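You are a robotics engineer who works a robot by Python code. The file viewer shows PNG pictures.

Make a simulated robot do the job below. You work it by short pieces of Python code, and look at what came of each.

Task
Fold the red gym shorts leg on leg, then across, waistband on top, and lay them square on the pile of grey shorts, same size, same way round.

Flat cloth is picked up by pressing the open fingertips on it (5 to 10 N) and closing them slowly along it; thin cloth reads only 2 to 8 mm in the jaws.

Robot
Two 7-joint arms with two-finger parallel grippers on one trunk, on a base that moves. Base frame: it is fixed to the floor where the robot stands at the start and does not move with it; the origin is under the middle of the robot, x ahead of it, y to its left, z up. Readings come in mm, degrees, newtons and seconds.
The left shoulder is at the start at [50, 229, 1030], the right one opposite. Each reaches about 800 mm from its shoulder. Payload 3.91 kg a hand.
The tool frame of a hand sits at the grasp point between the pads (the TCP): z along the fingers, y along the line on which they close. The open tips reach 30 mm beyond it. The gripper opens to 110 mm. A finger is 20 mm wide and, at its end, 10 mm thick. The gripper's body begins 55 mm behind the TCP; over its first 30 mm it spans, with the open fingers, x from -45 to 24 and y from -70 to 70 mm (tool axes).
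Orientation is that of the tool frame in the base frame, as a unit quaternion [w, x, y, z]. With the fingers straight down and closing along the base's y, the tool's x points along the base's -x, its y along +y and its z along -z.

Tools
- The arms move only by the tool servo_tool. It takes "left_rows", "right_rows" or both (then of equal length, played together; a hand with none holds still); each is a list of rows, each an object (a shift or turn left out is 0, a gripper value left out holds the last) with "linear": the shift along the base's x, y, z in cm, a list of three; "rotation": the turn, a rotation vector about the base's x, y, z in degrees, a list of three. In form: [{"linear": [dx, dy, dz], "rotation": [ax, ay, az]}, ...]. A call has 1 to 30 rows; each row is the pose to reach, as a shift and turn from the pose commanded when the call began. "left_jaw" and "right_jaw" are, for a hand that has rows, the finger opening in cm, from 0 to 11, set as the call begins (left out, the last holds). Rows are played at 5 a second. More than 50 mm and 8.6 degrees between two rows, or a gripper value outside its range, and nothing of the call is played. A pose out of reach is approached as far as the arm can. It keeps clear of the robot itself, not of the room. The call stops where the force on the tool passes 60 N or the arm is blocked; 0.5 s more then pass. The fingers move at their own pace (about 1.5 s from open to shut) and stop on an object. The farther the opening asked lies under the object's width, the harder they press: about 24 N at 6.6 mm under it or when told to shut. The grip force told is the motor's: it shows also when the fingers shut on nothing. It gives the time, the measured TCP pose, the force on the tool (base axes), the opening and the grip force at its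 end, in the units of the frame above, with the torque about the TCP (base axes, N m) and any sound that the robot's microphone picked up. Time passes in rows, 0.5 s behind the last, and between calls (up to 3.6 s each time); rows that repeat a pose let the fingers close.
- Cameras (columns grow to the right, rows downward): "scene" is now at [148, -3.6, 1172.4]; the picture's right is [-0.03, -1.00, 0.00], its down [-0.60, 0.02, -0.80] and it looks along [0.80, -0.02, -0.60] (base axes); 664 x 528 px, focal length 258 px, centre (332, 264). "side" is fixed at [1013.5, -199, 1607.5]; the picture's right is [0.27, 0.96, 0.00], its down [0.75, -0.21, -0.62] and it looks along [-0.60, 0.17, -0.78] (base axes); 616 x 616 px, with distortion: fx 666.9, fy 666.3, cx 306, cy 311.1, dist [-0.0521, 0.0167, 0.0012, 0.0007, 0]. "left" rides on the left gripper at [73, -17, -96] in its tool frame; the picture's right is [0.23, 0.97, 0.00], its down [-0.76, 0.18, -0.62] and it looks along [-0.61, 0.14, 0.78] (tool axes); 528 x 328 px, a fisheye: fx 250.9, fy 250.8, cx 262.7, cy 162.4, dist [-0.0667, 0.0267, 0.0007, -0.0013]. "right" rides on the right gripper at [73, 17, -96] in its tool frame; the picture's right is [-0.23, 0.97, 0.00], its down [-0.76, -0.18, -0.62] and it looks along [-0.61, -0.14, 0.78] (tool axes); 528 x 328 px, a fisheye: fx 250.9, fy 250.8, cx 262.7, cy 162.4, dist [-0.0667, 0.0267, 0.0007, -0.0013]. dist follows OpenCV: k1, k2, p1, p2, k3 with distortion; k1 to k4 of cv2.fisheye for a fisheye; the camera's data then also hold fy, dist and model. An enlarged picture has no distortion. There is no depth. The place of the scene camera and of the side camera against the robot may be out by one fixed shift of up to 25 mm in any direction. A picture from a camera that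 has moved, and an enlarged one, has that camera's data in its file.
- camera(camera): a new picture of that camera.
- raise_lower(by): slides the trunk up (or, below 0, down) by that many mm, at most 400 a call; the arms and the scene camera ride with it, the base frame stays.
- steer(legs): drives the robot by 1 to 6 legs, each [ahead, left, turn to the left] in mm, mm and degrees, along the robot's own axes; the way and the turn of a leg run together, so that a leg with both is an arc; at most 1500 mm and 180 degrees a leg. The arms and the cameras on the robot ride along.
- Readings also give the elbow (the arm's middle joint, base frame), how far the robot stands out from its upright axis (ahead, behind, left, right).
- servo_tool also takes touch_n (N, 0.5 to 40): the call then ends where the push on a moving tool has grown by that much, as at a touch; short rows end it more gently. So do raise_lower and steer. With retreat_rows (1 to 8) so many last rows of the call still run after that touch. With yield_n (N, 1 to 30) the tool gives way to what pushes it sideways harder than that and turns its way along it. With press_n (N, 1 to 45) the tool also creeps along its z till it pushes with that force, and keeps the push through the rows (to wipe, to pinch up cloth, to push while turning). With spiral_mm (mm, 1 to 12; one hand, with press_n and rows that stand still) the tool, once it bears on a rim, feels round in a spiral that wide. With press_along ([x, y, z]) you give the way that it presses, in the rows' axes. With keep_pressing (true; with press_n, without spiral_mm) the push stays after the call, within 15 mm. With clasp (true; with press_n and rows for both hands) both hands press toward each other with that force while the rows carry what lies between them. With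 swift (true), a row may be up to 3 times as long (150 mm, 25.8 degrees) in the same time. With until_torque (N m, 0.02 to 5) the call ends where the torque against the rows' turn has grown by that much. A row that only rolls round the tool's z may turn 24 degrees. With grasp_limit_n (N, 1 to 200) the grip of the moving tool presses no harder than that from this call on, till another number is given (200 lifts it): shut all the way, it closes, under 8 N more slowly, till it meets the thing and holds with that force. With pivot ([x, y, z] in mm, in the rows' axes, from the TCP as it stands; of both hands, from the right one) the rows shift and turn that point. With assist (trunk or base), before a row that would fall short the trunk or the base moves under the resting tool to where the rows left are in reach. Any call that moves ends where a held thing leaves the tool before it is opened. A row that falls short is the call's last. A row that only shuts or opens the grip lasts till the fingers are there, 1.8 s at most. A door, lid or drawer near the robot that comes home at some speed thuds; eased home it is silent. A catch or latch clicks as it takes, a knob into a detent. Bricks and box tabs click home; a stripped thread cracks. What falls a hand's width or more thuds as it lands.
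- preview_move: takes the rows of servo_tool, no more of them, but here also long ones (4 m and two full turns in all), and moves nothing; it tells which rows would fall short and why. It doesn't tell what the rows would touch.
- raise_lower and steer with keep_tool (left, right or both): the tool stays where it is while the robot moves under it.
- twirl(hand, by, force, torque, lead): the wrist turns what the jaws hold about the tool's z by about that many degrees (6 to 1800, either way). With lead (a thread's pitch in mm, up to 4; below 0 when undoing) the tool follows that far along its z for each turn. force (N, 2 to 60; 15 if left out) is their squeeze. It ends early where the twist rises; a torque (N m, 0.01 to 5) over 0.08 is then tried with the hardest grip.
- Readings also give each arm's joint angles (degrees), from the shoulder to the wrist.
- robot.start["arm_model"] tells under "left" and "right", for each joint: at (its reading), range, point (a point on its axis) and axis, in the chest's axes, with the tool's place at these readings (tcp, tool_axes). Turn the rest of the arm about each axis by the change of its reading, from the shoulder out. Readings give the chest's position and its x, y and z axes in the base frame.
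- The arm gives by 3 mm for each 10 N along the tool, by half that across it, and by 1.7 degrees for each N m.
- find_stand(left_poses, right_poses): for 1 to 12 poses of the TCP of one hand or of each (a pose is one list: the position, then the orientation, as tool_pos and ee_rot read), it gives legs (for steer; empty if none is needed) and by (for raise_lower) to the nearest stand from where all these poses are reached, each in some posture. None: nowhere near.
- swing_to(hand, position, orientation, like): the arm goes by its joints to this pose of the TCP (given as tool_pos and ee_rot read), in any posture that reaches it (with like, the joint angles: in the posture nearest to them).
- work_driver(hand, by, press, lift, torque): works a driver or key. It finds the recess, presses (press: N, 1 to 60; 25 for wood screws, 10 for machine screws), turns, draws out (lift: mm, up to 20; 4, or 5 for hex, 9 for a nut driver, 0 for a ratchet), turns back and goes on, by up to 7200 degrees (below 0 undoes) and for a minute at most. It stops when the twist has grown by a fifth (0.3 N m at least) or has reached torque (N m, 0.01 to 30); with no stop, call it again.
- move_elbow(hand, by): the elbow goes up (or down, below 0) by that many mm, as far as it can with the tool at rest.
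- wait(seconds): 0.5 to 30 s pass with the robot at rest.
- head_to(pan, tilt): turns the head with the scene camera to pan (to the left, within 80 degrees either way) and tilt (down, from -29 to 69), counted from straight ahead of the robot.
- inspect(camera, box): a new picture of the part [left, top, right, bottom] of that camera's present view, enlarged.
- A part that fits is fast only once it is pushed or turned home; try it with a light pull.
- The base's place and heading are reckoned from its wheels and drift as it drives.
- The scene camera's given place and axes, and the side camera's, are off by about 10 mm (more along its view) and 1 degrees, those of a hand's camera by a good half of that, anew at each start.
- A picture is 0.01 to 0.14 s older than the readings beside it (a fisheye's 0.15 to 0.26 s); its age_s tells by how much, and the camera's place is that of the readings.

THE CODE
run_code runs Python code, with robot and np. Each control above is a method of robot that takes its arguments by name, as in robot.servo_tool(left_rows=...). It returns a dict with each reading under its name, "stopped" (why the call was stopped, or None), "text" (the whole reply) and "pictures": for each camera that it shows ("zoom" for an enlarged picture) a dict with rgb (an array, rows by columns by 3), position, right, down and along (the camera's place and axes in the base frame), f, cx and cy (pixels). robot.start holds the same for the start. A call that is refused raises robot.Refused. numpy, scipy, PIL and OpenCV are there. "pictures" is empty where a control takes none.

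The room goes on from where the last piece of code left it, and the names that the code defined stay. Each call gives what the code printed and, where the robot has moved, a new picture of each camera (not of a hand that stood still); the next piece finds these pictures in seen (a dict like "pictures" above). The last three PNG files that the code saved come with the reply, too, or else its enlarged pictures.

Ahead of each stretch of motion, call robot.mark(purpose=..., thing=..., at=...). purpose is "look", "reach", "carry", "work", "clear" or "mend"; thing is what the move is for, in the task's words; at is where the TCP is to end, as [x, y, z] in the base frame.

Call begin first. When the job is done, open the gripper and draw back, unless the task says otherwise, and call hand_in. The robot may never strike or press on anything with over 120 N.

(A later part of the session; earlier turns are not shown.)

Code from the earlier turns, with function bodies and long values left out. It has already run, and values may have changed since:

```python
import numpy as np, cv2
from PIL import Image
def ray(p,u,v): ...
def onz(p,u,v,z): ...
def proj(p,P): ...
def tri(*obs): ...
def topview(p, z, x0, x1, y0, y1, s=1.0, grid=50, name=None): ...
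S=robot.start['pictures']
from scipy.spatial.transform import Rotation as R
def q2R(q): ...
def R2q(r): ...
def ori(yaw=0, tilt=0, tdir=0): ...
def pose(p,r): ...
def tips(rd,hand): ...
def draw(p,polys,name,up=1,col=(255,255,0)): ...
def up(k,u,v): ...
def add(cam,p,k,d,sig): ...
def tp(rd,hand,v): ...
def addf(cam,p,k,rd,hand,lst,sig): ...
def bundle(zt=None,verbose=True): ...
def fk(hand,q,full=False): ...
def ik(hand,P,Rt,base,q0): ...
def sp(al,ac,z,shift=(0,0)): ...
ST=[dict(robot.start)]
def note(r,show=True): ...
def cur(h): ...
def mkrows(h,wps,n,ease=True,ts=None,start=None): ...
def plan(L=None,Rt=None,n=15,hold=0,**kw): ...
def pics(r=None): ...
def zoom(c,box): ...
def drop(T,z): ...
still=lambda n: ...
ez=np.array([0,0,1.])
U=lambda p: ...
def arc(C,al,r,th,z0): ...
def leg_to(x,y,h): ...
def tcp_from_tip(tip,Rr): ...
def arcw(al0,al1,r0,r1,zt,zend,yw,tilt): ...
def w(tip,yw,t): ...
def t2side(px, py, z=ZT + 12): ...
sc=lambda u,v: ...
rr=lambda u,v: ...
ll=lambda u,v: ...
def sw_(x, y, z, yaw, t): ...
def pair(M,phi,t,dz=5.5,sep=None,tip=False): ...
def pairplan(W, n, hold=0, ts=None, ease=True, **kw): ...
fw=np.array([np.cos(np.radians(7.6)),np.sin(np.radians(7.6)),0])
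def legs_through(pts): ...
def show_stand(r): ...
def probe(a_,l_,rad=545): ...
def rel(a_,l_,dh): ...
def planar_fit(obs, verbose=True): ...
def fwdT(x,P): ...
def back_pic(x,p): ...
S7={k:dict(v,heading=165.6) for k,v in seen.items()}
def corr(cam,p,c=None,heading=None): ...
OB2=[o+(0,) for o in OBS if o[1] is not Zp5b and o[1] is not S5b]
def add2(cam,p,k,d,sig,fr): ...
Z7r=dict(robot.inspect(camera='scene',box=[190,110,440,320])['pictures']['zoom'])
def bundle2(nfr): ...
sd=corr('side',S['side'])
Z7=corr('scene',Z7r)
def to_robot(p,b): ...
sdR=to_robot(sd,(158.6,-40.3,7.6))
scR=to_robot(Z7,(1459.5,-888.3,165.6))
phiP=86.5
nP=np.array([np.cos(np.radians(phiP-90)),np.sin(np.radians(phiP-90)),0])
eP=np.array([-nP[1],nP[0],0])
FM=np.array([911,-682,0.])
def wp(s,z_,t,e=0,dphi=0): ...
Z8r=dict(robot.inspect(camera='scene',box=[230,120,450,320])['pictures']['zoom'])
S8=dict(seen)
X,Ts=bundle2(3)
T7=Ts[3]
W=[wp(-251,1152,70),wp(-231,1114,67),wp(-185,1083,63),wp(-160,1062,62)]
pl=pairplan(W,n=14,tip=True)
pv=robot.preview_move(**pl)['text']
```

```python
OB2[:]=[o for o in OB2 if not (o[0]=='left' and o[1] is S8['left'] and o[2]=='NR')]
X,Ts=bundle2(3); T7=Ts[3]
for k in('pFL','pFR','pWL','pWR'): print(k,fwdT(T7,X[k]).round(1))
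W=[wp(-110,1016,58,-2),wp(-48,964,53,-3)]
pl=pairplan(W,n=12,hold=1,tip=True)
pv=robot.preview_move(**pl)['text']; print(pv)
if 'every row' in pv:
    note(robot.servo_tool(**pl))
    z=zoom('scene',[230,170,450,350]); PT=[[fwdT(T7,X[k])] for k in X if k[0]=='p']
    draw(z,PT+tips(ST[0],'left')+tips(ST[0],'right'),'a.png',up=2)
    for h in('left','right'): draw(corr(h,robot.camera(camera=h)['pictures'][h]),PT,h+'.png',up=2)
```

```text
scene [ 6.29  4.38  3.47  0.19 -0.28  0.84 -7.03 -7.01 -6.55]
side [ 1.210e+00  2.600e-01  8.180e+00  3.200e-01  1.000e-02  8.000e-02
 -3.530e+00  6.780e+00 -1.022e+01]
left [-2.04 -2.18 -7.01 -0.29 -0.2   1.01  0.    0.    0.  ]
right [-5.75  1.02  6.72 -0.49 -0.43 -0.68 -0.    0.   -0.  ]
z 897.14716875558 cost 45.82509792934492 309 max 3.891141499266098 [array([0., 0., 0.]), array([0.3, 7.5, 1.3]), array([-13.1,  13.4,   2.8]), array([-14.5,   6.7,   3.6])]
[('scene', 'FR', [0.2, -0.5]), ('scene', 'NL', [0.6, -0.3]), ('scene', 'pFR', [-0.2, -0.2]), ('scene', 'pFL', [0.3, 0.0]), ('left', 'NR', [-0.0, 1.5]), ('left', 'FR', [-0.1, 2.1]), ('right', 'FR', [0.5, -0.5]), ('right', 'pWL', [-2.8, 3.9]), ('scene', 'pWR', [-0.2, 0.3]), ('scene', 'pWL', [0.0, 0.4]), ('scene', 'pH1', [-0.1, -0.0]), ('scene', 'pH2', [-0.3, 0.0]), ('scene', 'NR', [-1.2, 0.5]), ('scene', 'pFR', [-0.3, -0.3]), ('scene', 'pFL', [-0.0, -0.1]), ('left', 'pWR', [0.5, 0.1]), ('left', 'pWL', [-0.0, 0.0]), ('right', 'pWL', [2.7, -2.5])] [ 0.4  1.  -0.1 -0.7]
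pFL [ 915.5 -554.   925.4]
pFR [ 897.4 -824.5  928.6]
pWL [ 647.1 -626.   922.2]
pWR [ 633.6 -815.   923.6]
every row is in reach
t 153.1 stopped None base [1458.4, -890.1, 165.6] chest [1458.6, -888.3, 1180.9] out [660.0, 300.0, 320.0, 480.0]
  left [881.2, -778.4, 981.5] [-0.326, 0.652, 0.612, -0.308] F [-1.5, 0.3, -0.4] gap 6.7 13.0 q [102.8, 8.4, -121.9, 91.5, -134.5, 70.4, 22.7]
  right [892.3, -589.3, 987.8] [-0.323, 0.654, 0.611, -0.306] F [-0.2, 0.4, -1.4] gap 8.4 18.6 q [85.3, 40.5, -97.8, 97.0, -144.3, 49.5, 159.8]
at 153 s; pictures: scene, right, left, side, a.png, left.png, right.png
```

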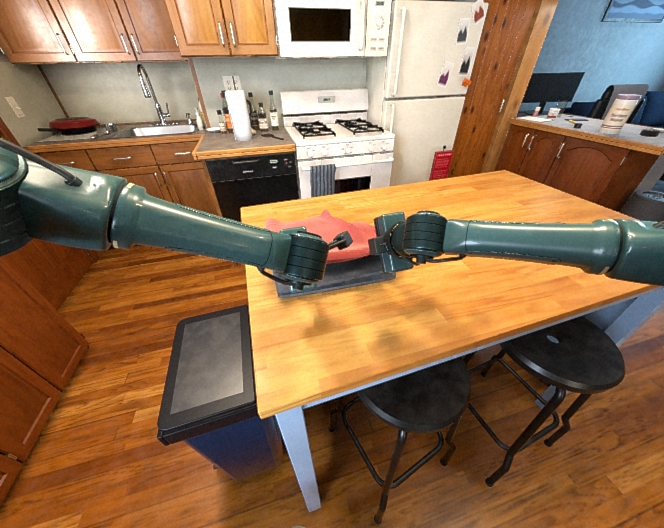

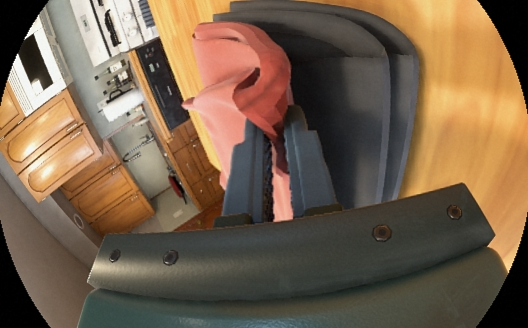

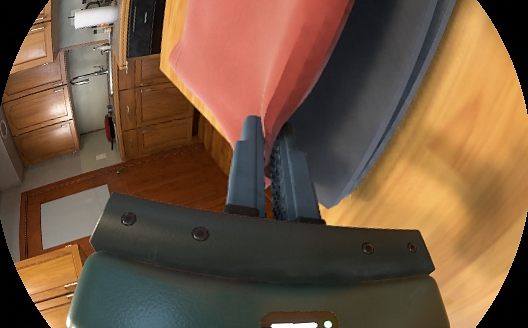

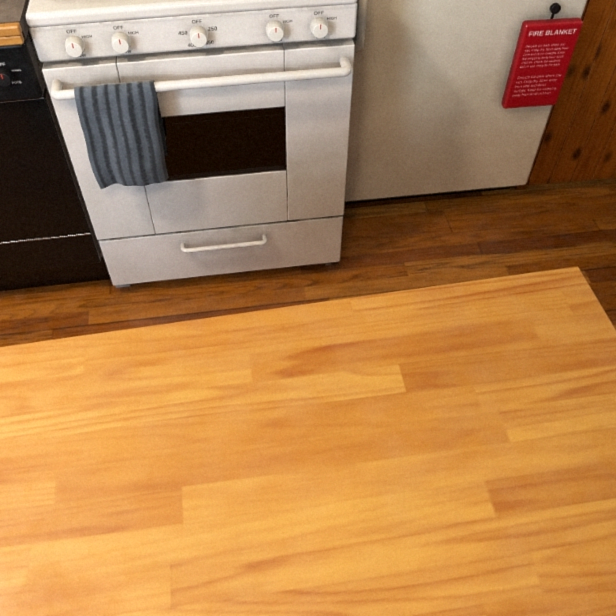

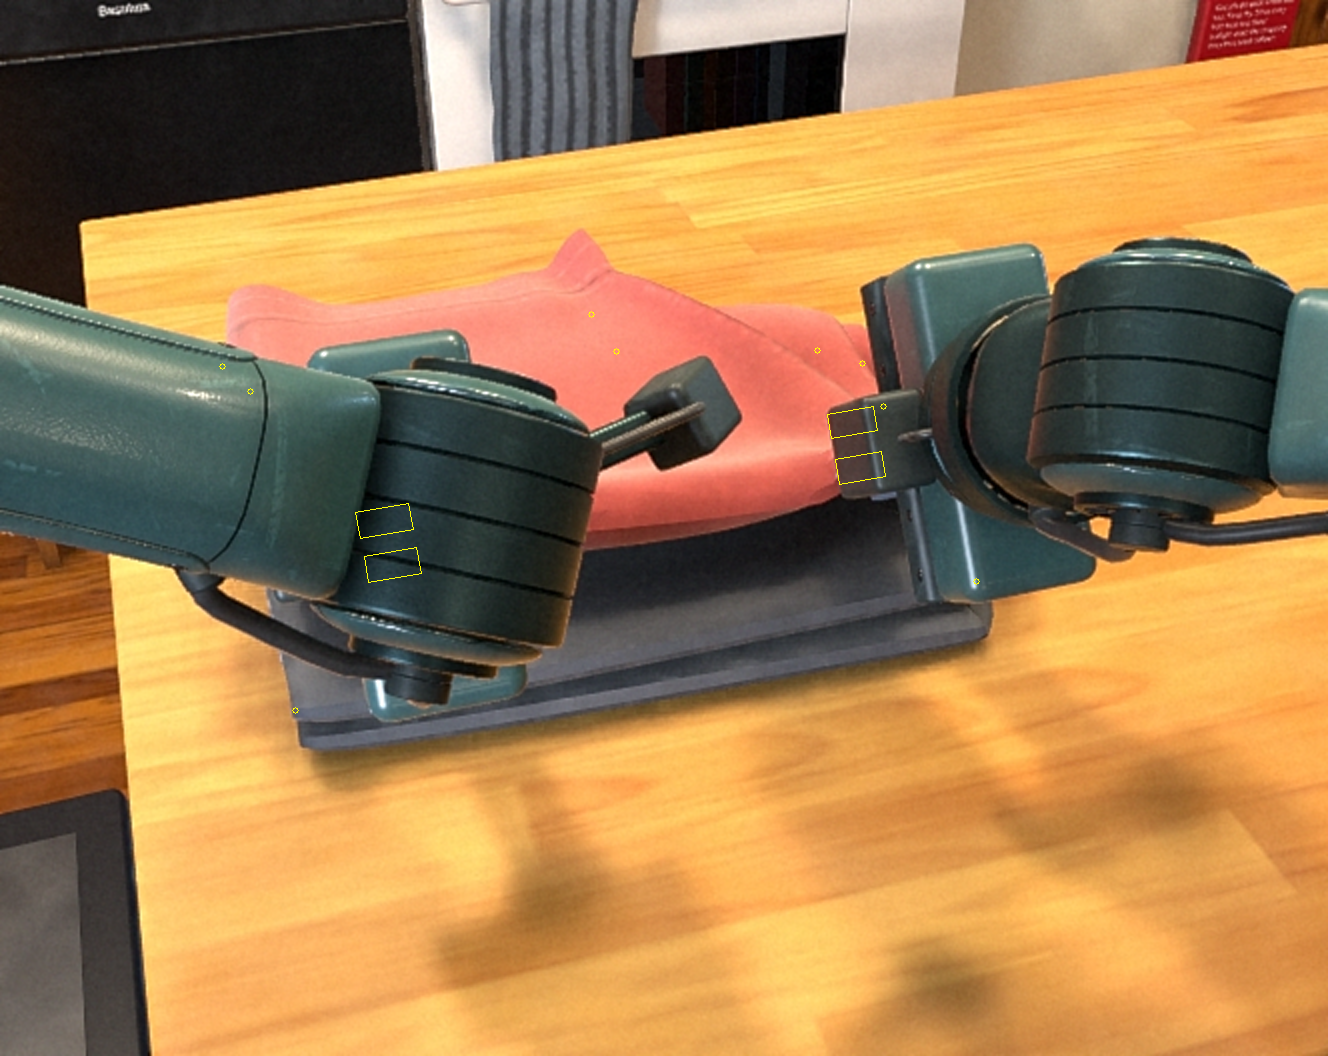

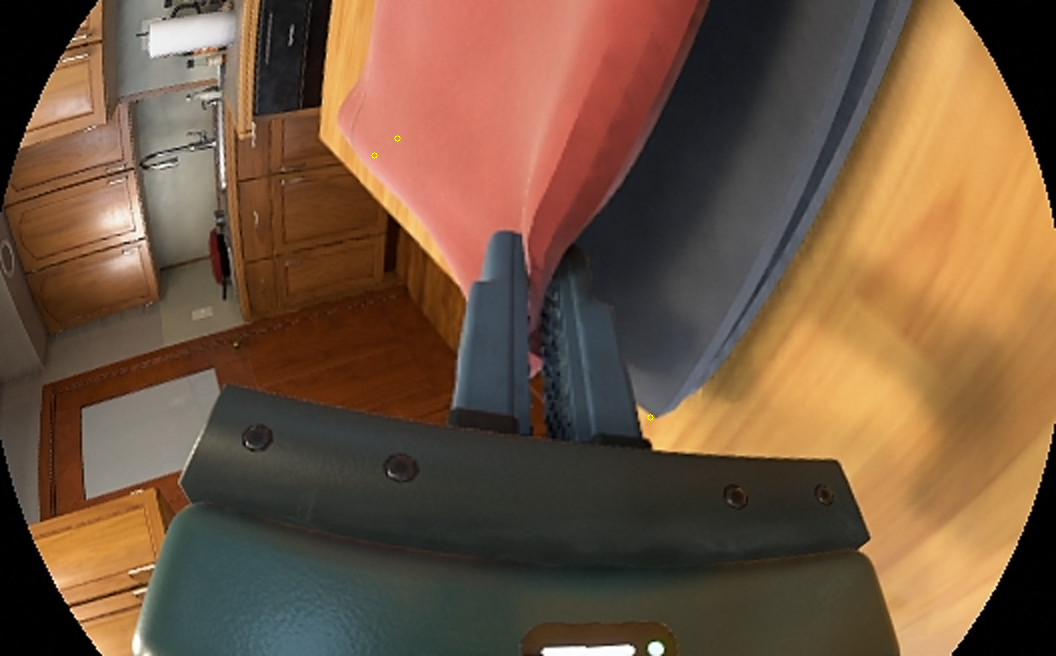

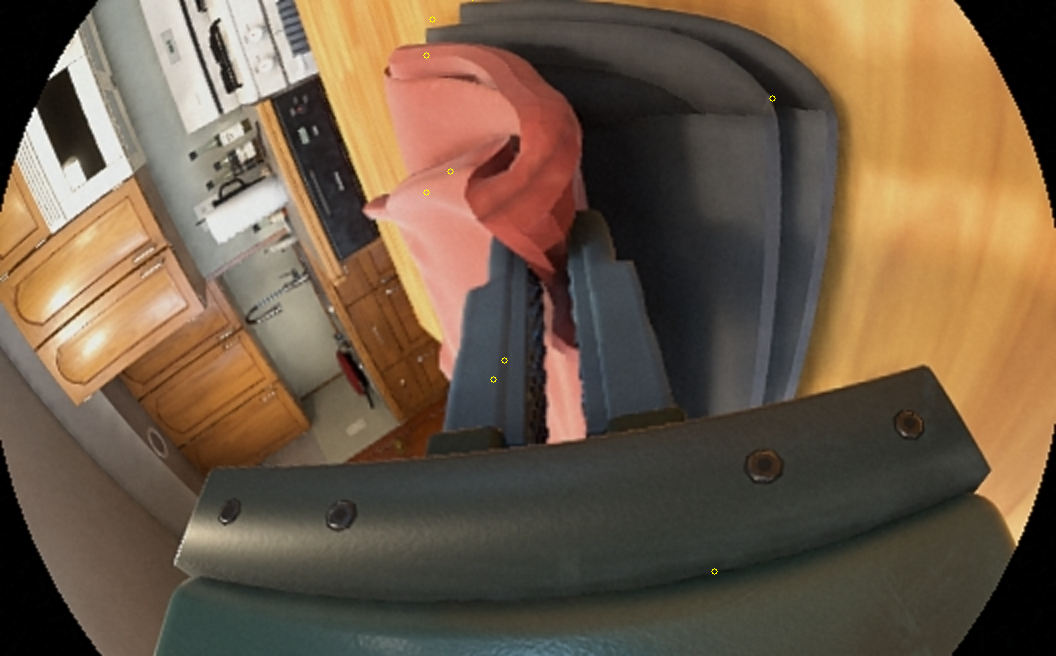

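```python
P=pics(); zq=z
def pf(P_): 
    v=np.array(P_)-FM; return np.array([v@nP,v@eP,P_[2]]).round()
for k in('pFL','pFR','pWL','pWR','pH1','pH2'): print(k,pf(fwdT(T7,X[k])))
for nm,ob in dict(wc=[(zq,*up(2,240,288)),(P['left'],*up(2,339,118))],ws=[(zq,*up(2,580,229)),(P['right'],*up(2,365,210))],h1=[(zq,*up(2,828,310)),(P['right'],*up(2,388,75))]).items():
    p_,e=tri(*ob); print(nm,pf(p_),e)
for h in('left','right'): print(h,pf(tp(ST[0],h,[0,0,30])))
z1=zoom('right',[160,0,420,200]); Image.fromarray(z1['rgb']).resize((1000,1000),Image.BICUBIC).save('a.png')
z2=zoom('left',[140,0,400,230]); Image.fromarray(z2['rgb']).resize((1000,1000),Image.BICUBIC).save('b.png')
z3=zoom('scene',[255,200,395,280]); Image.fromarray(z3['rgb']).resize((1328,1056),Image.BICUBIC).save('c.png')
```

```text
pFL [ -3. 128. 925.]
pFR [  -5. -143.  929.]
pWL [-267.   40.  922.]
pWR [-269. -150.  924.]
pH1 [-200.  140.  920.]
pH2 [-187.  159.  917.]
wc [-321. -134.  937.] [1.4, 1.4]
ws [-287.   41.  962.] [1.6, 1.6]
h1 [-188.  138.  949.] [0.6, 0.6]
left [-48. -98. 964.]
right [-48.  91. 970.]
at 153 s; pictures: a.png, b.png, c.png
```

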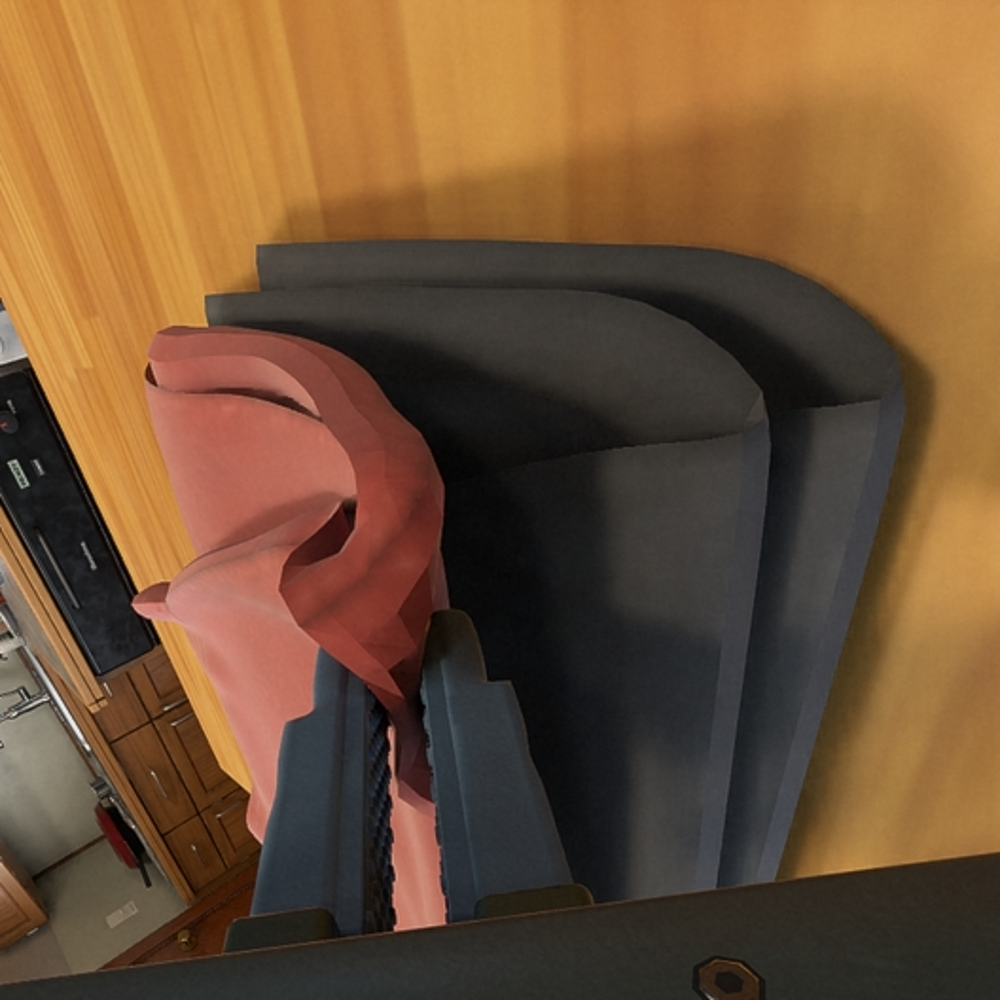

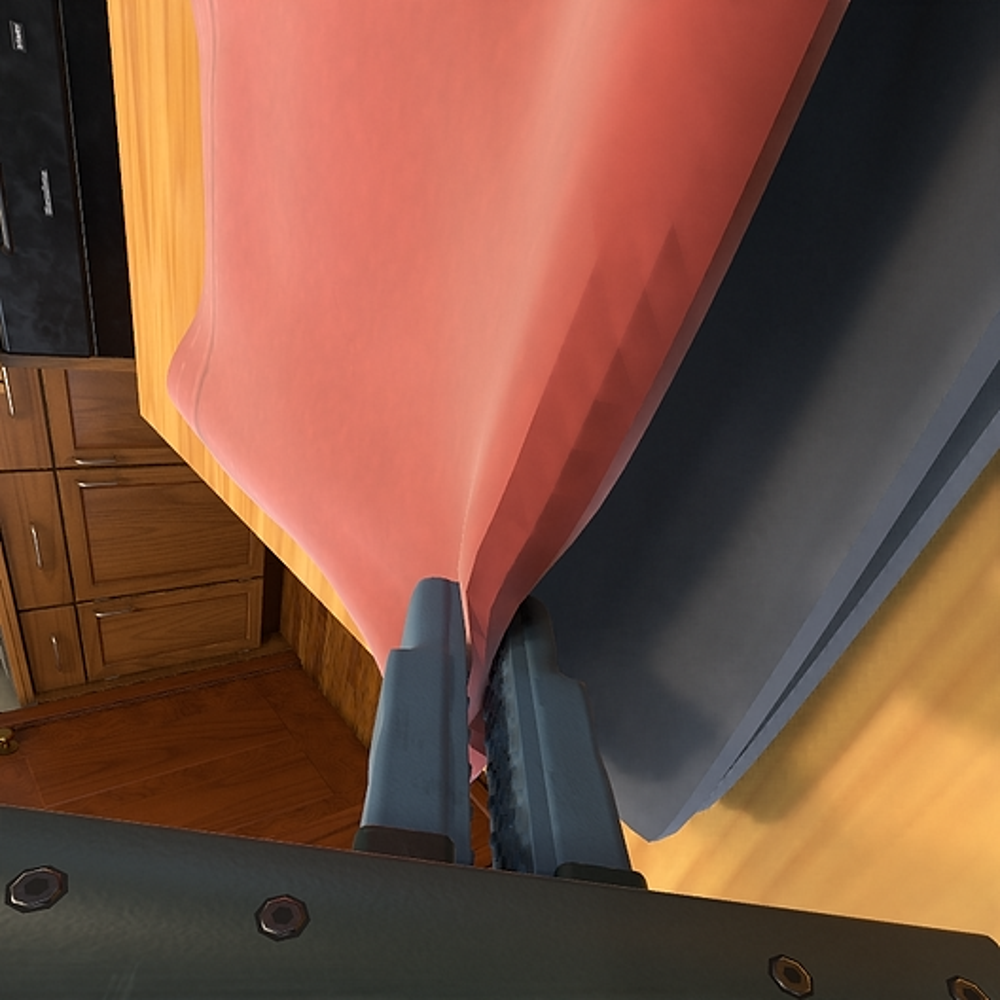

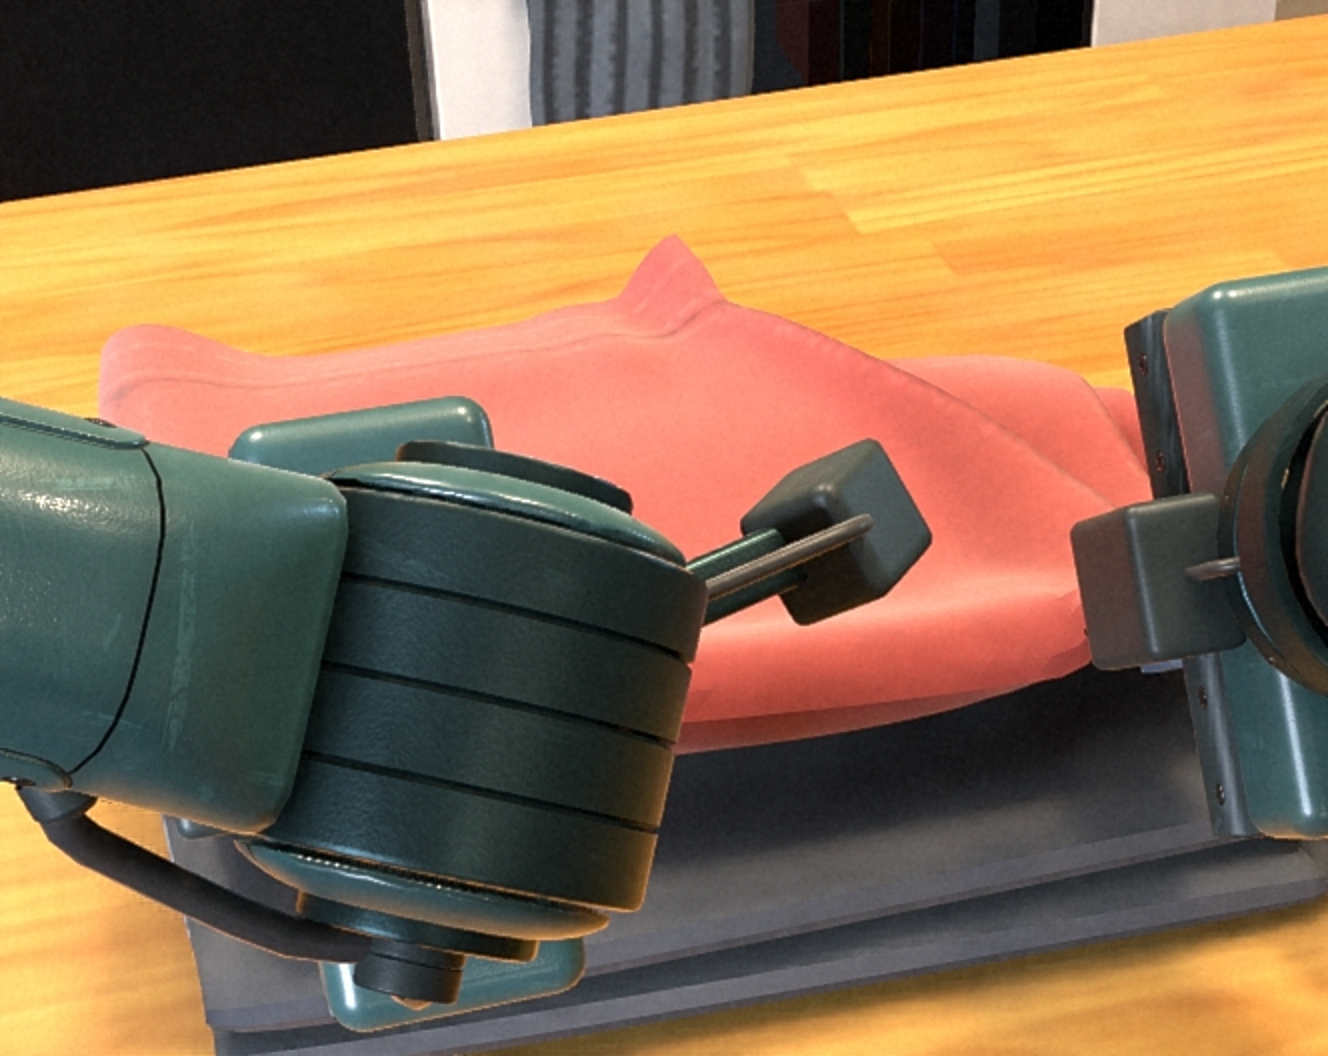

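```python
for zz_ in (925,935,945):
    print(zz_,[pf(onz(z3,*up(2,u,v),zz_))[:2].tolist() for u,v in [(150,324),(270,356),(400,338),(520,318),(615,298)]],'hem',[pf(onz(z3,*up(2,u,v),zz_))[:2].tolist() for u,v in [(900,357),(1075,375)]])
# ridge between the hands: scene silhouette and left camera
l2=lambda u,v:(z2,)+up(1000/528,u,v)
for uv in [(700,722),(850,705),(1000,680),(700,752),(900,720)]:
    print(uv,[pf(onz(z3,*up(2,*uv),zz_)).tolist() for zz_ in (945,960,975)])
# left camera rays cut with planes of constant e
def on_e(p,u,v,e):
    o,d=ray(p,u,v); return o+d*(e-(o-FM)@eP)/(d@eP)
for uv in [(480,690),(540,520),(640,330),(700,200),(760,60),(620,470),(720,250),(830,20)]:
    print(uv,[pf(on_e(*l2(*uv),e)).tolist() for e in (-90,-60,-30)])
r1=lambda u,v:(z1,)+up(1000/528,u,v)
for uv in [(400,700),(430,800),(280,590),(440,500)]:
    print('R',uv,[pf(on_e(*r1(*uv),e)).tolist() for e in (85,101,120)])
```

```text
925 [[-347.0, -124.0], [-313.0, -89.0], [-312.0, -46.0], [-314.0, -5.0], [-318.0, 28.0]] hem [[-250.0, 106.0], [-222.0, 155.0]]
935 [[-328.0, -124.0], [-294.0, -90.0], [-293.0, -48.0], [-295.0, -9.0], [-299.0, 24.0]] hem [[-233.0, 100.0], [-206.0, 148.0]]
945 [[-308.0, -125.0], [-275.0, -91.0], [-275.0, -51.0], [-276.0, -12.0], [-280.0, 20.0]] hem [[-216.0, 94.0], [-189.0, 140.0]]
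(700, 722) [[-55.0, -14.0, 945.0], [-36.0, -19.0, 960.0], [-17.0, -24.0, 975.0]]
(850, 705) [[-51.0, 23.0, 945.0], [-32.0, 17.0, 960.0], [-13.0, 10.0, 975.0]]
(1000, 680) [[-50.0, 62.0, 945.0], [-31.0, 54.0, 960.0], [-12.0, 46.0, 975.0]]
(700, 752) [[-44.0, -18.0, 945.0], [-25.0, -23.0, 960.0], [-6.0, -27.0, 975.0]]
(900, 720) [[-41.0, 33.0, 945.0], [-23.0, 26.0, 960.0], [-4.0, 19.0, 975.0]]
(480, 690) [[-22.0, -90.0, 985.0], [6.0, -60.0, 1015.0], [34.0, -30.0, 1046.0]]
(540, 520) [[-75.0, -90.0, 921.0], [-25.0, -60.0, 979.0], [26.0, -30.0, 1036.0]]
(640, 330) [[-320.0, -90.0, 597.0], [-166.0, -60.0, 791.0], [-12.0, -30.0, 986.0]]
(700, 200) [[2577.0, -90.0, 4381.0], [1505.0, -60.0, 2975.0], [434.0, -30.0, 1569.0]]
(760, 60) [[354.0, -90.0, 1473.0], [223.0, -60.0, 1297.0], [92.0, -30.0, 1121.0]]
(620, 470) [[-101.0, -90.0, 860.0], [-40.0, -60.0, 943.0], [22.0, -30.0, 1027.0]]
(720, 250) [[-1828.0, -90.0, -1618.0], [-1036.0, -60.0, -486.0], [-244.0, -30.0, 645.0]]
(830, 20) [[269.0, -90.0, 1394.0], [174.0, -60.0, 1251.0], [78.0, -30.0, 1109.0]]
R (400, 700) [[-45.0, 85.0, 972.0], [-24.0, 101.0, 985.0], [1.0, 120.0, 1001.0]]
R (430, 800) [[-17.0, 85.0, 988.0], [-2.0, 101.0, 998.0], [16.0, 120.0, 1009.0]]
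R (280, 590) [[-120.0, 85.0, 957.0], [-83.0, 101.0, 974.0], [-39.0, 120.0, 993.0]]
R (440, 500) [[-126.0, 85.0, 890.0], [-88.0, 101.0, 920.0], [-42.0, 120.0, 956.0]]
at 153 s; pictures: none, as the robot has not moved
```

```python
pl=pairplan([wp(-27,950,55,-6)],n=6,hold=1,tip=True)
pv=robot.preview_move(**pl)['text']; print(pv)
if 'every row' in pv:
    note(robot.servo_tool(**pl,touch_n=5))
    upv=np.array([*(-nP[:2]*np.cos(np.radians(55))),np.sin(np.radians(55))])
    def wpo(s,z_,t,k=1): 
        w_=wp(s,z_,t,-6); return (w_[0]+upv*9*k,w_[1],w_[2])
    W=[wpo(-27,950,55),wpo(-10,953,54),wpo(22,965,50),wpo(45,1010,42),wpo(50,1075,32)]
    pl=pairplan(W,n=16,hold=1,tip=True,ts=[0,.13,.3,.52,.75,1],ease=False)
    pv=robot.preview_move(**pl)['text']; print(pv)
    if 'every row' in pv:
        robot.mark(purpose='clear',thing='red gym shorts on the grey pile',at=pair(*W[-1],tip=True)[0][0].tolist())
        note(robot.servo_tool(**pl,left_jaw=2.8,right_jaw=2.8))
        z=zoom('scene',[230,170,450,350]); draw(z,PT,'a.png',up=2)
        for h in('left','right'): draw(corr(h,robot.camera(camera=h)['pictures'][h]),PT,h+'.png',up=2)
```

```text
every row is in reach
t 155.3 stopped None base [1458.4, -890.1, 165.6] chest [1458.9, -888.4, 1179.5] out [630.0, 300.0, 320.0, 490.0]
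  left [902.4, -782.5, 967.8] [-0.337, 0.647, 0.607, -0.314] F [-1.1, 0.2, -0.4] gap 6.7 12.5 q [102.0, 8.4, -123.1, 96.2, -138.4, 73.7, 28.2]
  right [913.6, -592.6, 973.2] [-0.336, 0.645, 0.609, -0.316] F [0.0, 0.0, -1.0] gap 8.4 18.8 q [75.6, 43.5, -89.1, 102.4, -152.4, 53.0, 158.9]
every row is in reach
t 159.9 stopped None base [1458.4, -890.1, 165.6] chest [1458.9, -888.4, 1178.7] out [580.0, 300.0, 350.0, 500.0]
  left [965.1, -785.8, 1106.6] [-0.203, 0.699, 0.659, -0.189] F [-0.1, 0.0, 0.1] gap 27.7 0.0 q [116.4, 15.1, -104.1, 98.4, -98.1, 81.1, 4.4]
  right [977.8, -597.2, 1112.5] [-0.202, 0.699, 0.66, -0.188] F [0.3, 0.3, -0.7] gap 28.3 0.1 q [97.3, 44.3, -81.8, 104.9, -106.1, 81.0, 140.3]
at 160 s; pictures: scene, right, left, side, a.png, left.png, right.png
```

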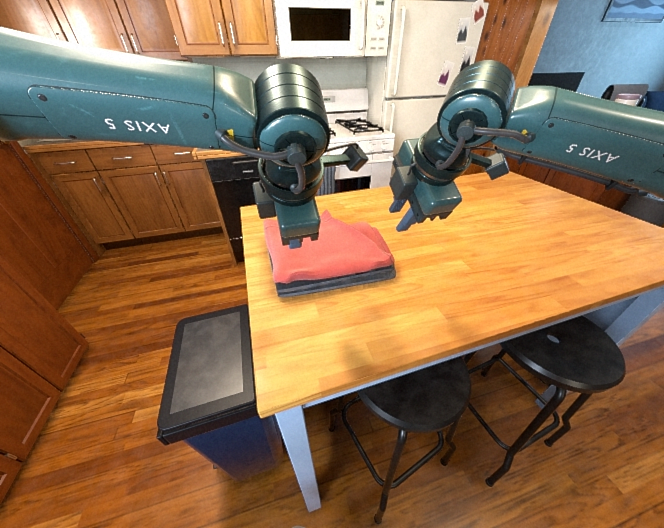

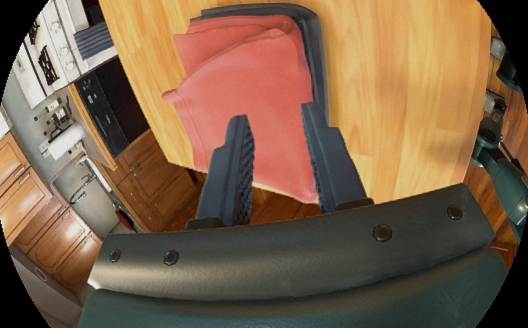

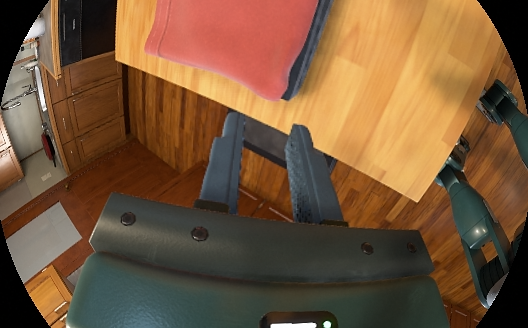

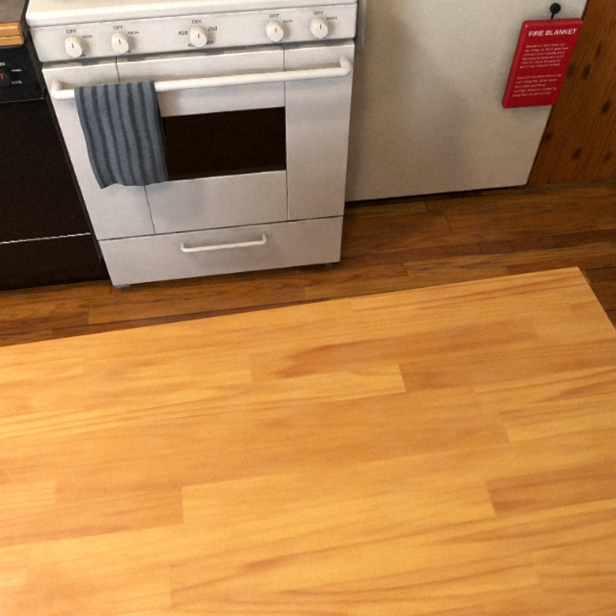

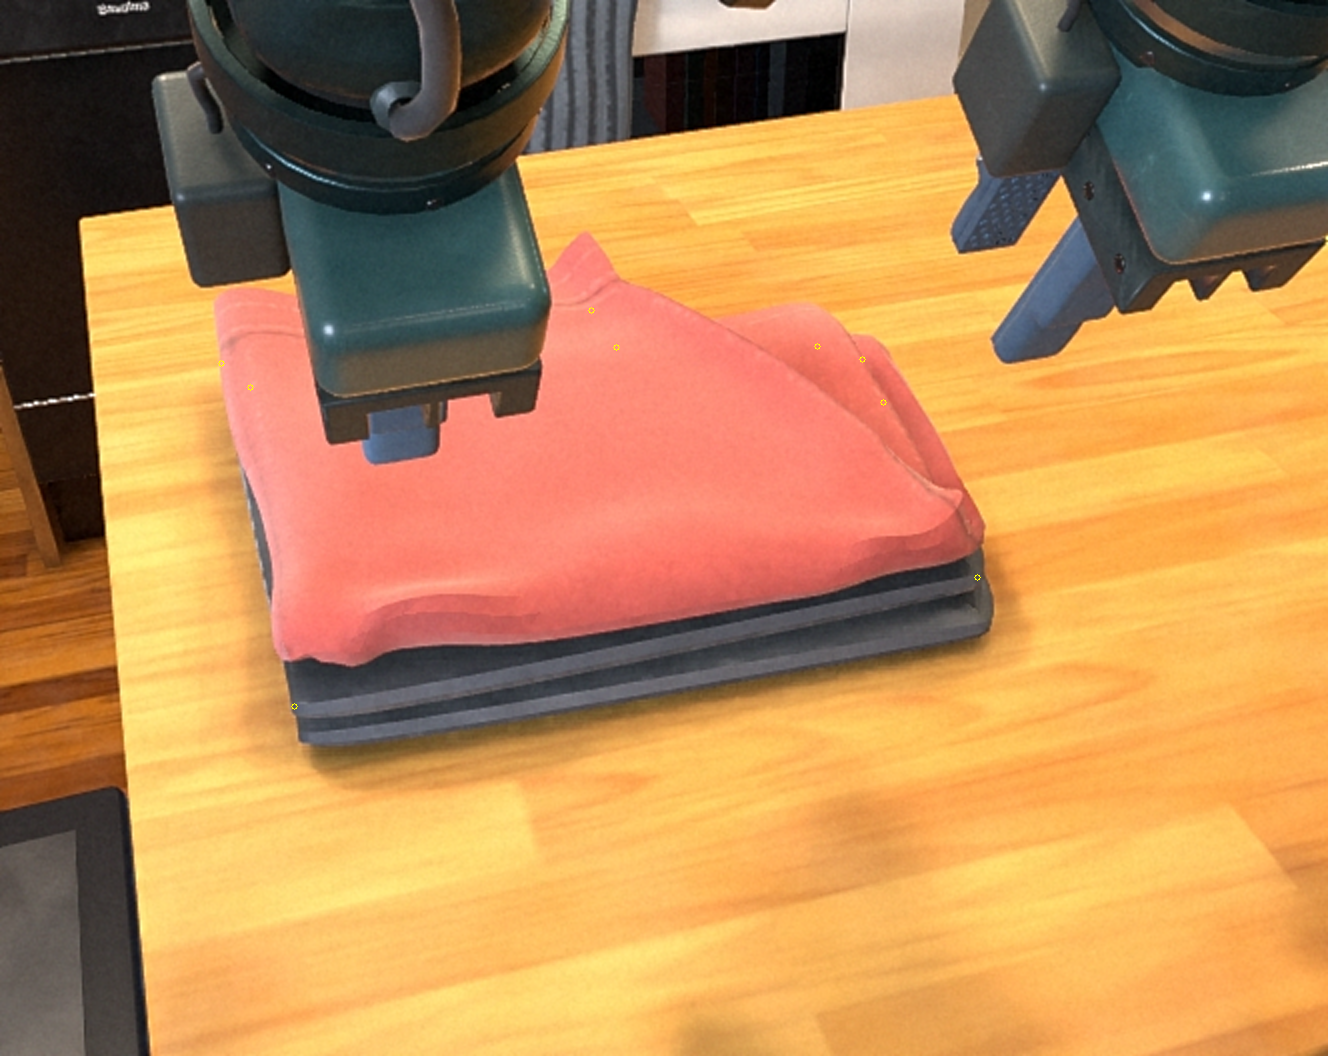

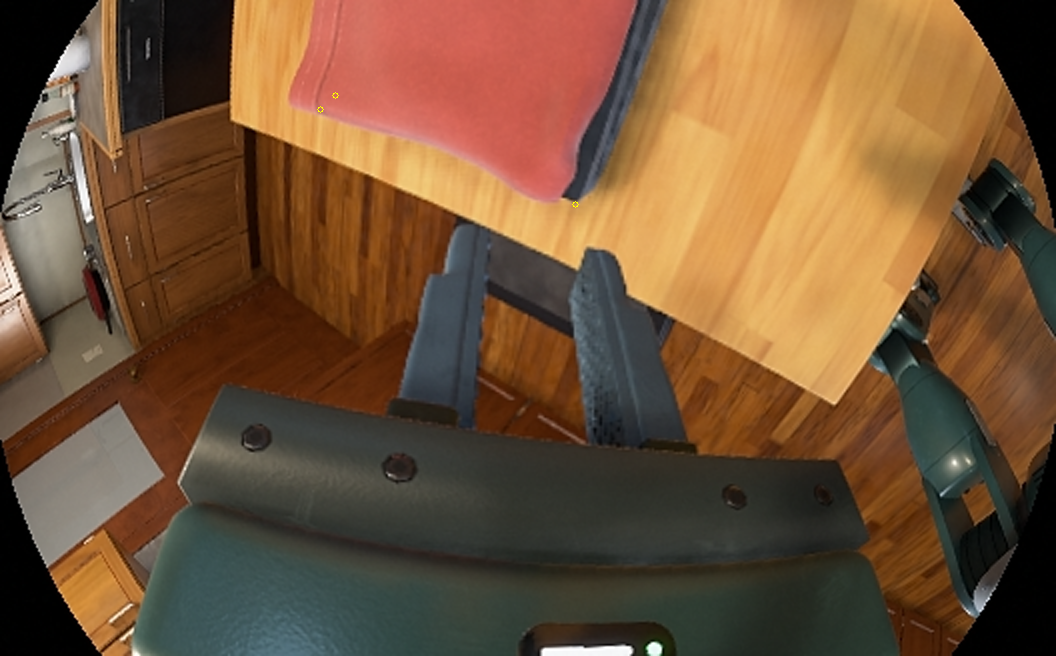

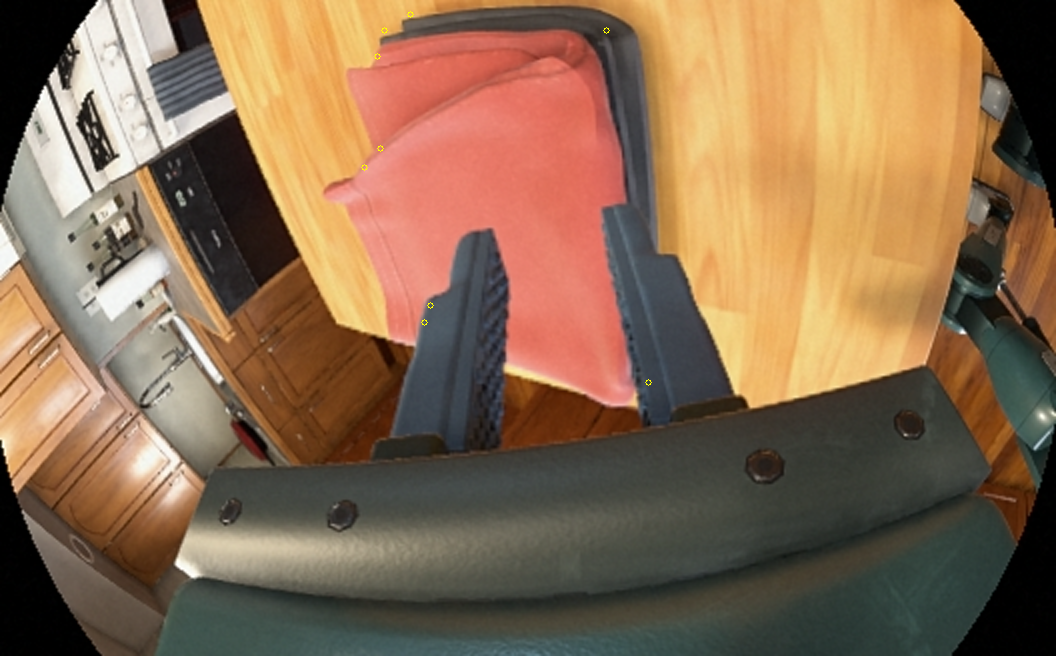

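```python
zS=zoom('scene',[250,195,410,310]); zL=zoom('left',[120,0,350,130]); zR=zoom('right',[140,0,350,215])
draw(zS,PT,'a.png',up=2); draw(zL,PT,'b.png',up=2); draw(zR,PT,'c.png',up=2)
```

```text
at 160 s; pictures: a.png, b.png, c.png
```

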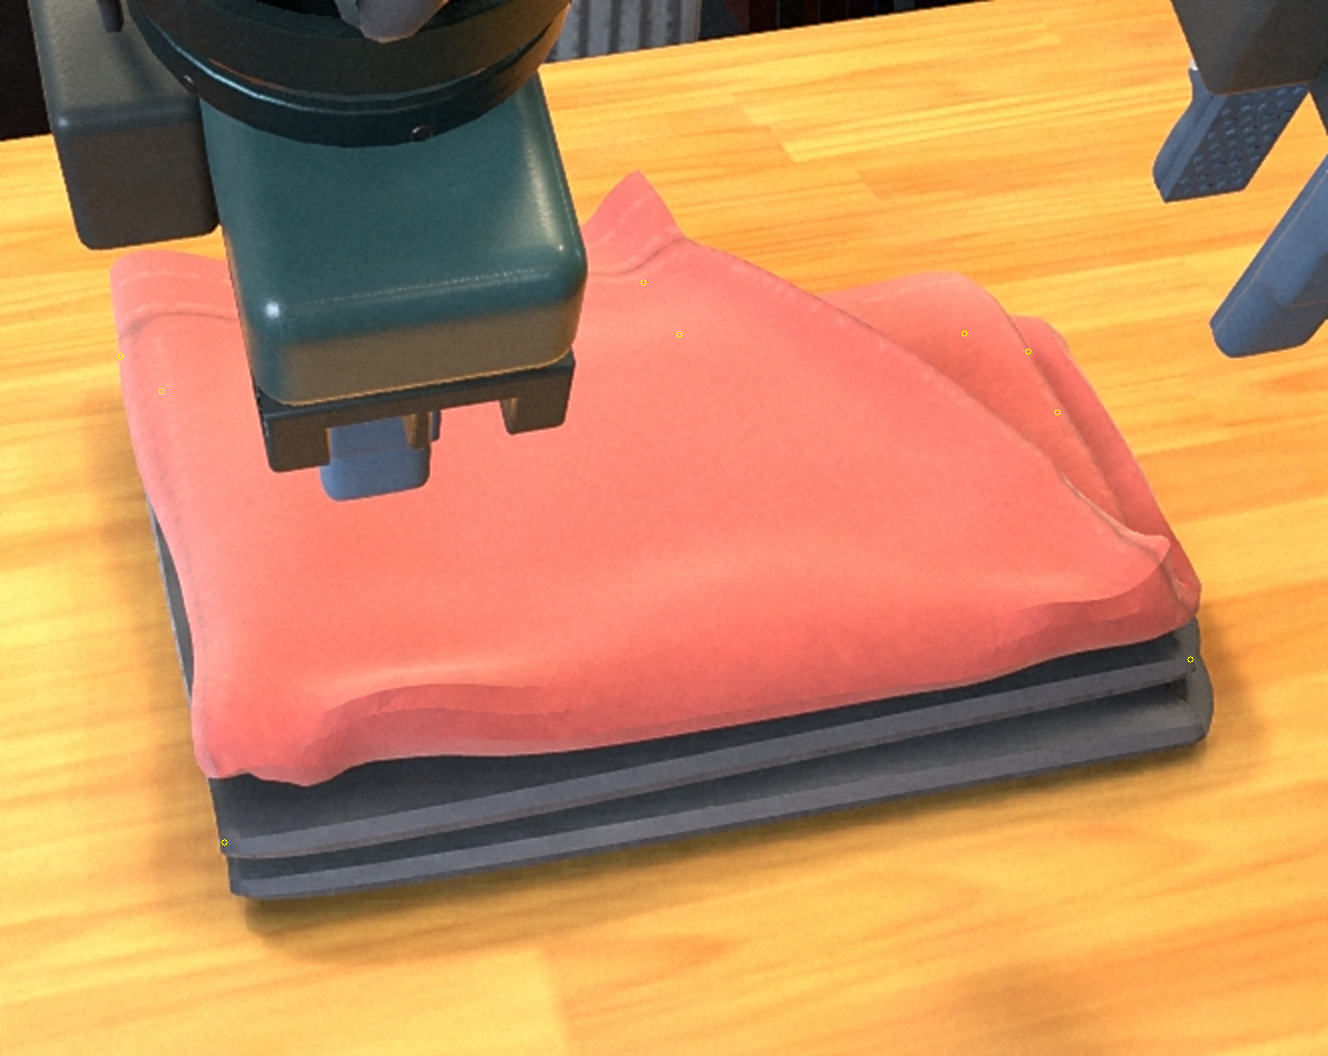

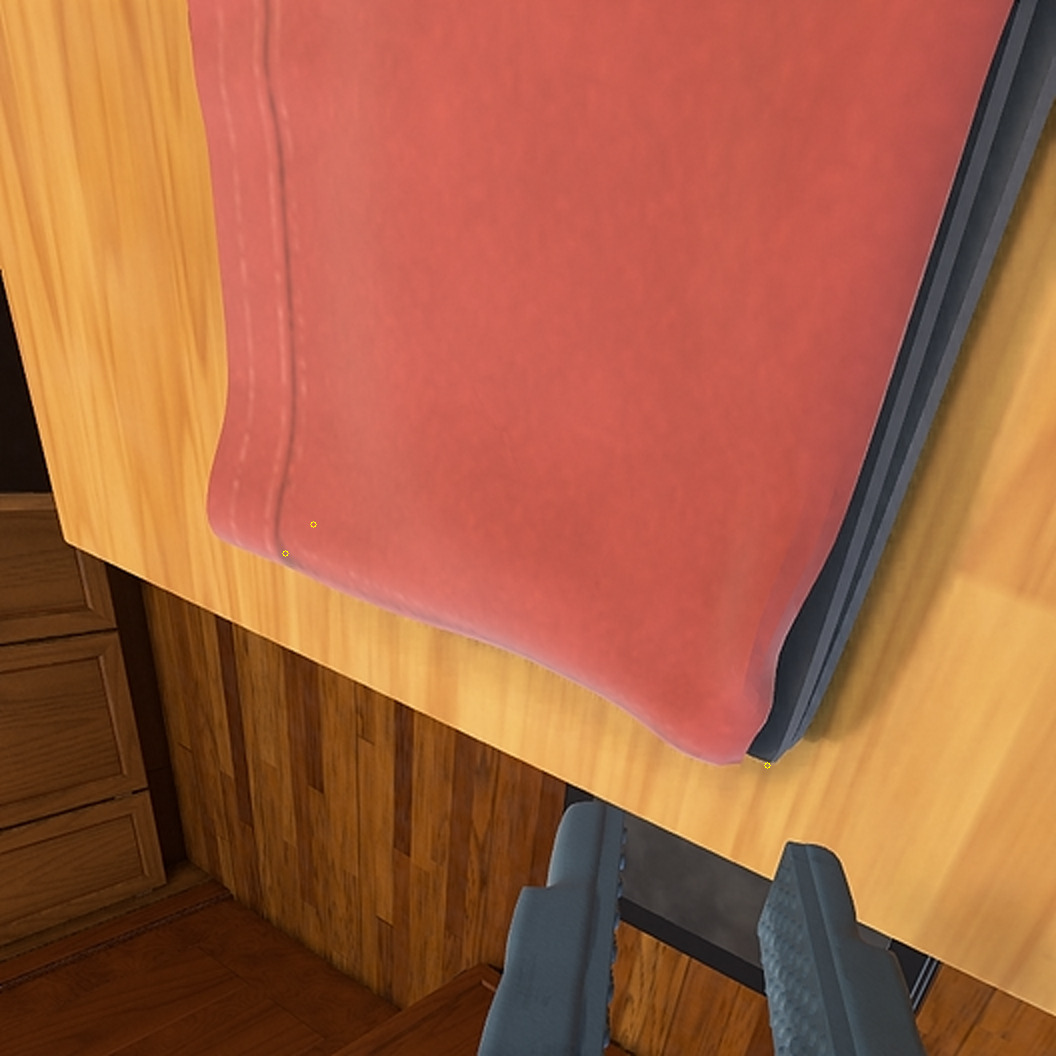

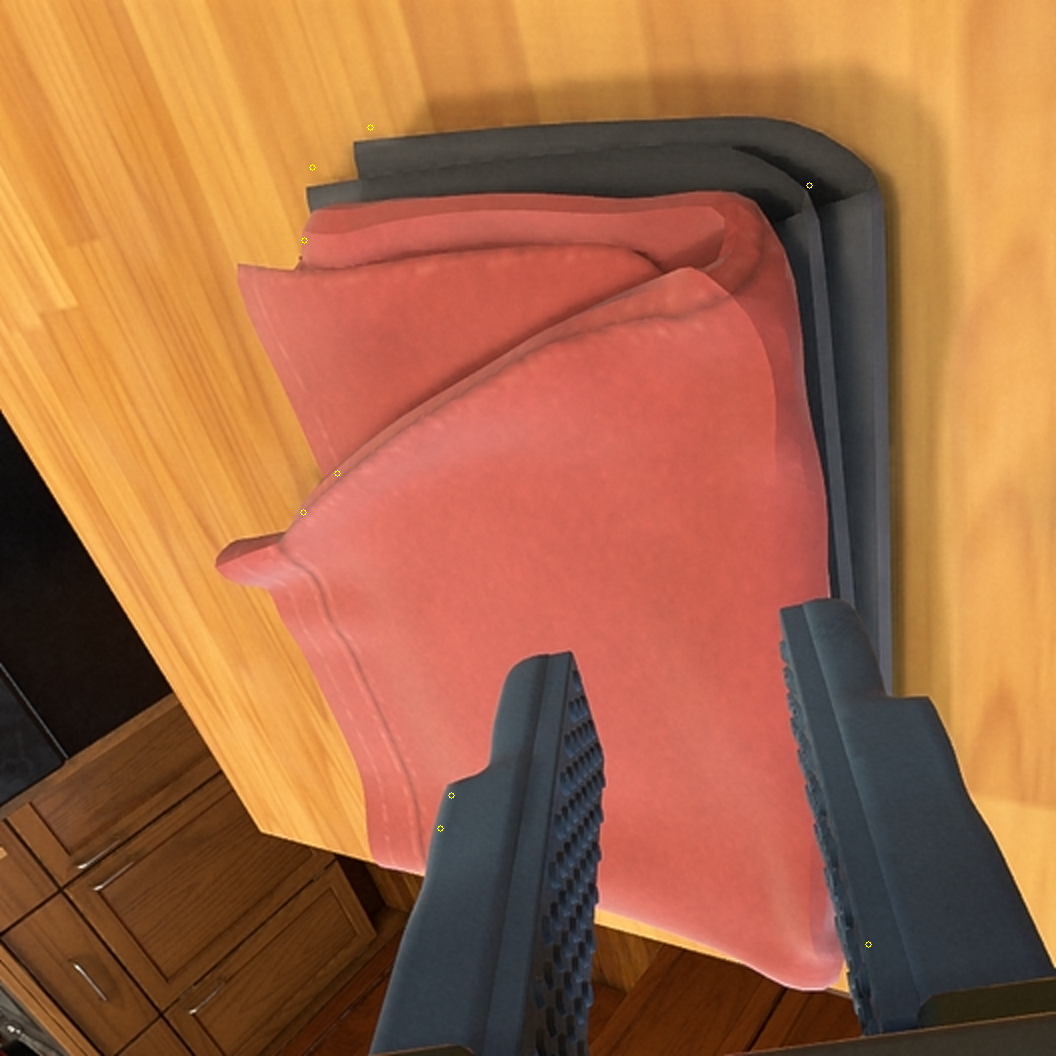

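```python
s_=lambda u,v:(zS,)+up(2,u,v); l_=lambda u,v:(zL,)+up(2,u,v); r_=lambda u,v:(zR,)+up(2,u,v)
for k in('pFL','pFR','pWL','pWR','pH1','pH2'): print(k,pf(fwdT(T7,X[k])))
for nm,ob in dict(waist_centre=[s_(112,268),l_(212,530),r_(374,860)],wseam_centre=[s_(128,338),l_(282,556)],fold_centre=[s_(205,772),l_(735,764),r_(825,985)],
                  waist_side=[s_(639,172),r_(216,565)],wseam_side=[s_(683,237),r_(279,545)],hem_inner_leg=[s_(965,277),r_(238,265)],hem_outer_leg=[s_(1055,325),r_(312,212)],
                  fold_side_top=[s_(1168,540),r_(690,268)],fold_side=[s_(1198,612),r_(770,225)],
                  grey_foldside=[s_(1192,668),r_(808,200)],grey_foldcentre=[s_(225,850),l_(772,762)]).items():
    p_,e=tri(*ob); print(nm,pf(p_),e)
```

```text
pFL [ -3. 128. 925.]
pFR [  -5. -143.  929.]
pWL [-267.   40.  922.]
pWR [-269. -150.  924.]
pH1 [-200.  140.  920.]
pH2 [-187.  159.  917.]
waist_centre [-280. -144.  956.] [4.3, 5.0, 7.7]
wseam_centre [-252. -145.  939.] [0.6, 0.6]
fold_centre [ -10. -142.  951.] [3.0, 4.7, 5.3]
waist_side [-266.   39.  970.] [3.3, 3.3]
wseam_side [-230.   44.  961.] [2.8, 2.8]
hem_inner_leg [-205.  139.  943.] [3.3, 3.3]
hem_outer_leg [-151.  149.  951.] [2.3, 2.3]
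fold_side_top [-17. 121. 961.] [2.3, 2.3]
fold_side [ -3. 125. 946.] [2.4, 2.4]
grey_foldside [ -2. 126. 925.] [2.1, 2.1]
grey_foldcentre [  -5. -143.  925.] [0.4, 0.4]
at 160 s; pictures: none, as the robot has not moved
```

```python
PL,RL=cur('left'); PR,RR=cur('right')
tl=np.array([1040,-935,1170.]); tr=np.array([1095,-520,1175.])
pl=plan([(tl,ori(phiP+180,15,phiP+90))],[(tr,ori(phiP+180,15,phiP+90))],n=10,hold=2)
pv=robot.preview_move(**pl)['text']; print(pv)
if 'every row' in pv:
    robot.mark(purpose='clear',thing='hands away from the pile',at=tl.tolist())
    note(robot.servo_tool(**pl,left_jaw=11,right_jaw=11))
    zF=zoom('scene',[230,170,450,330]); draw(zF,[],'a.png',up=2)
    A=topview(corr('scene',Z8r),924,580,980,-880,-460,s=1.6); B=topview(zF,948,580,980,-880,-460,s=1.6)
    Image.fromarray(np.hstack([A,B])).save('b.png')
```

```text
every row is in reach
t 162.5 stopped None base [1458.4, -890.1, 165.6] chest [1458.9, -888.2, 1179.1] out [520.0, 300.0, 480.0, 550.0]
  left [1040.8, -935.1, 1170.6] [-0.093, 0.722, 0.679, -0.088] F [-0.2, 0.2, 0.2] gap 110.0 0.0 q [125.2, 42.1, -95.3, 116.4, -73.2, 93.7, -5.8]
  right [1094.9, -519.4, 1175.8] [-0.093, 0.722, 0.679, -0.091] F [0.3, -0.2, -0.4] gap 109.6 0.1 q [105.4, 58.8, -74.8, 107.4, -82.7, 102.7, 129.5]
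at 162 s; pictures: scene, right, left, side, a.png, b.png
```

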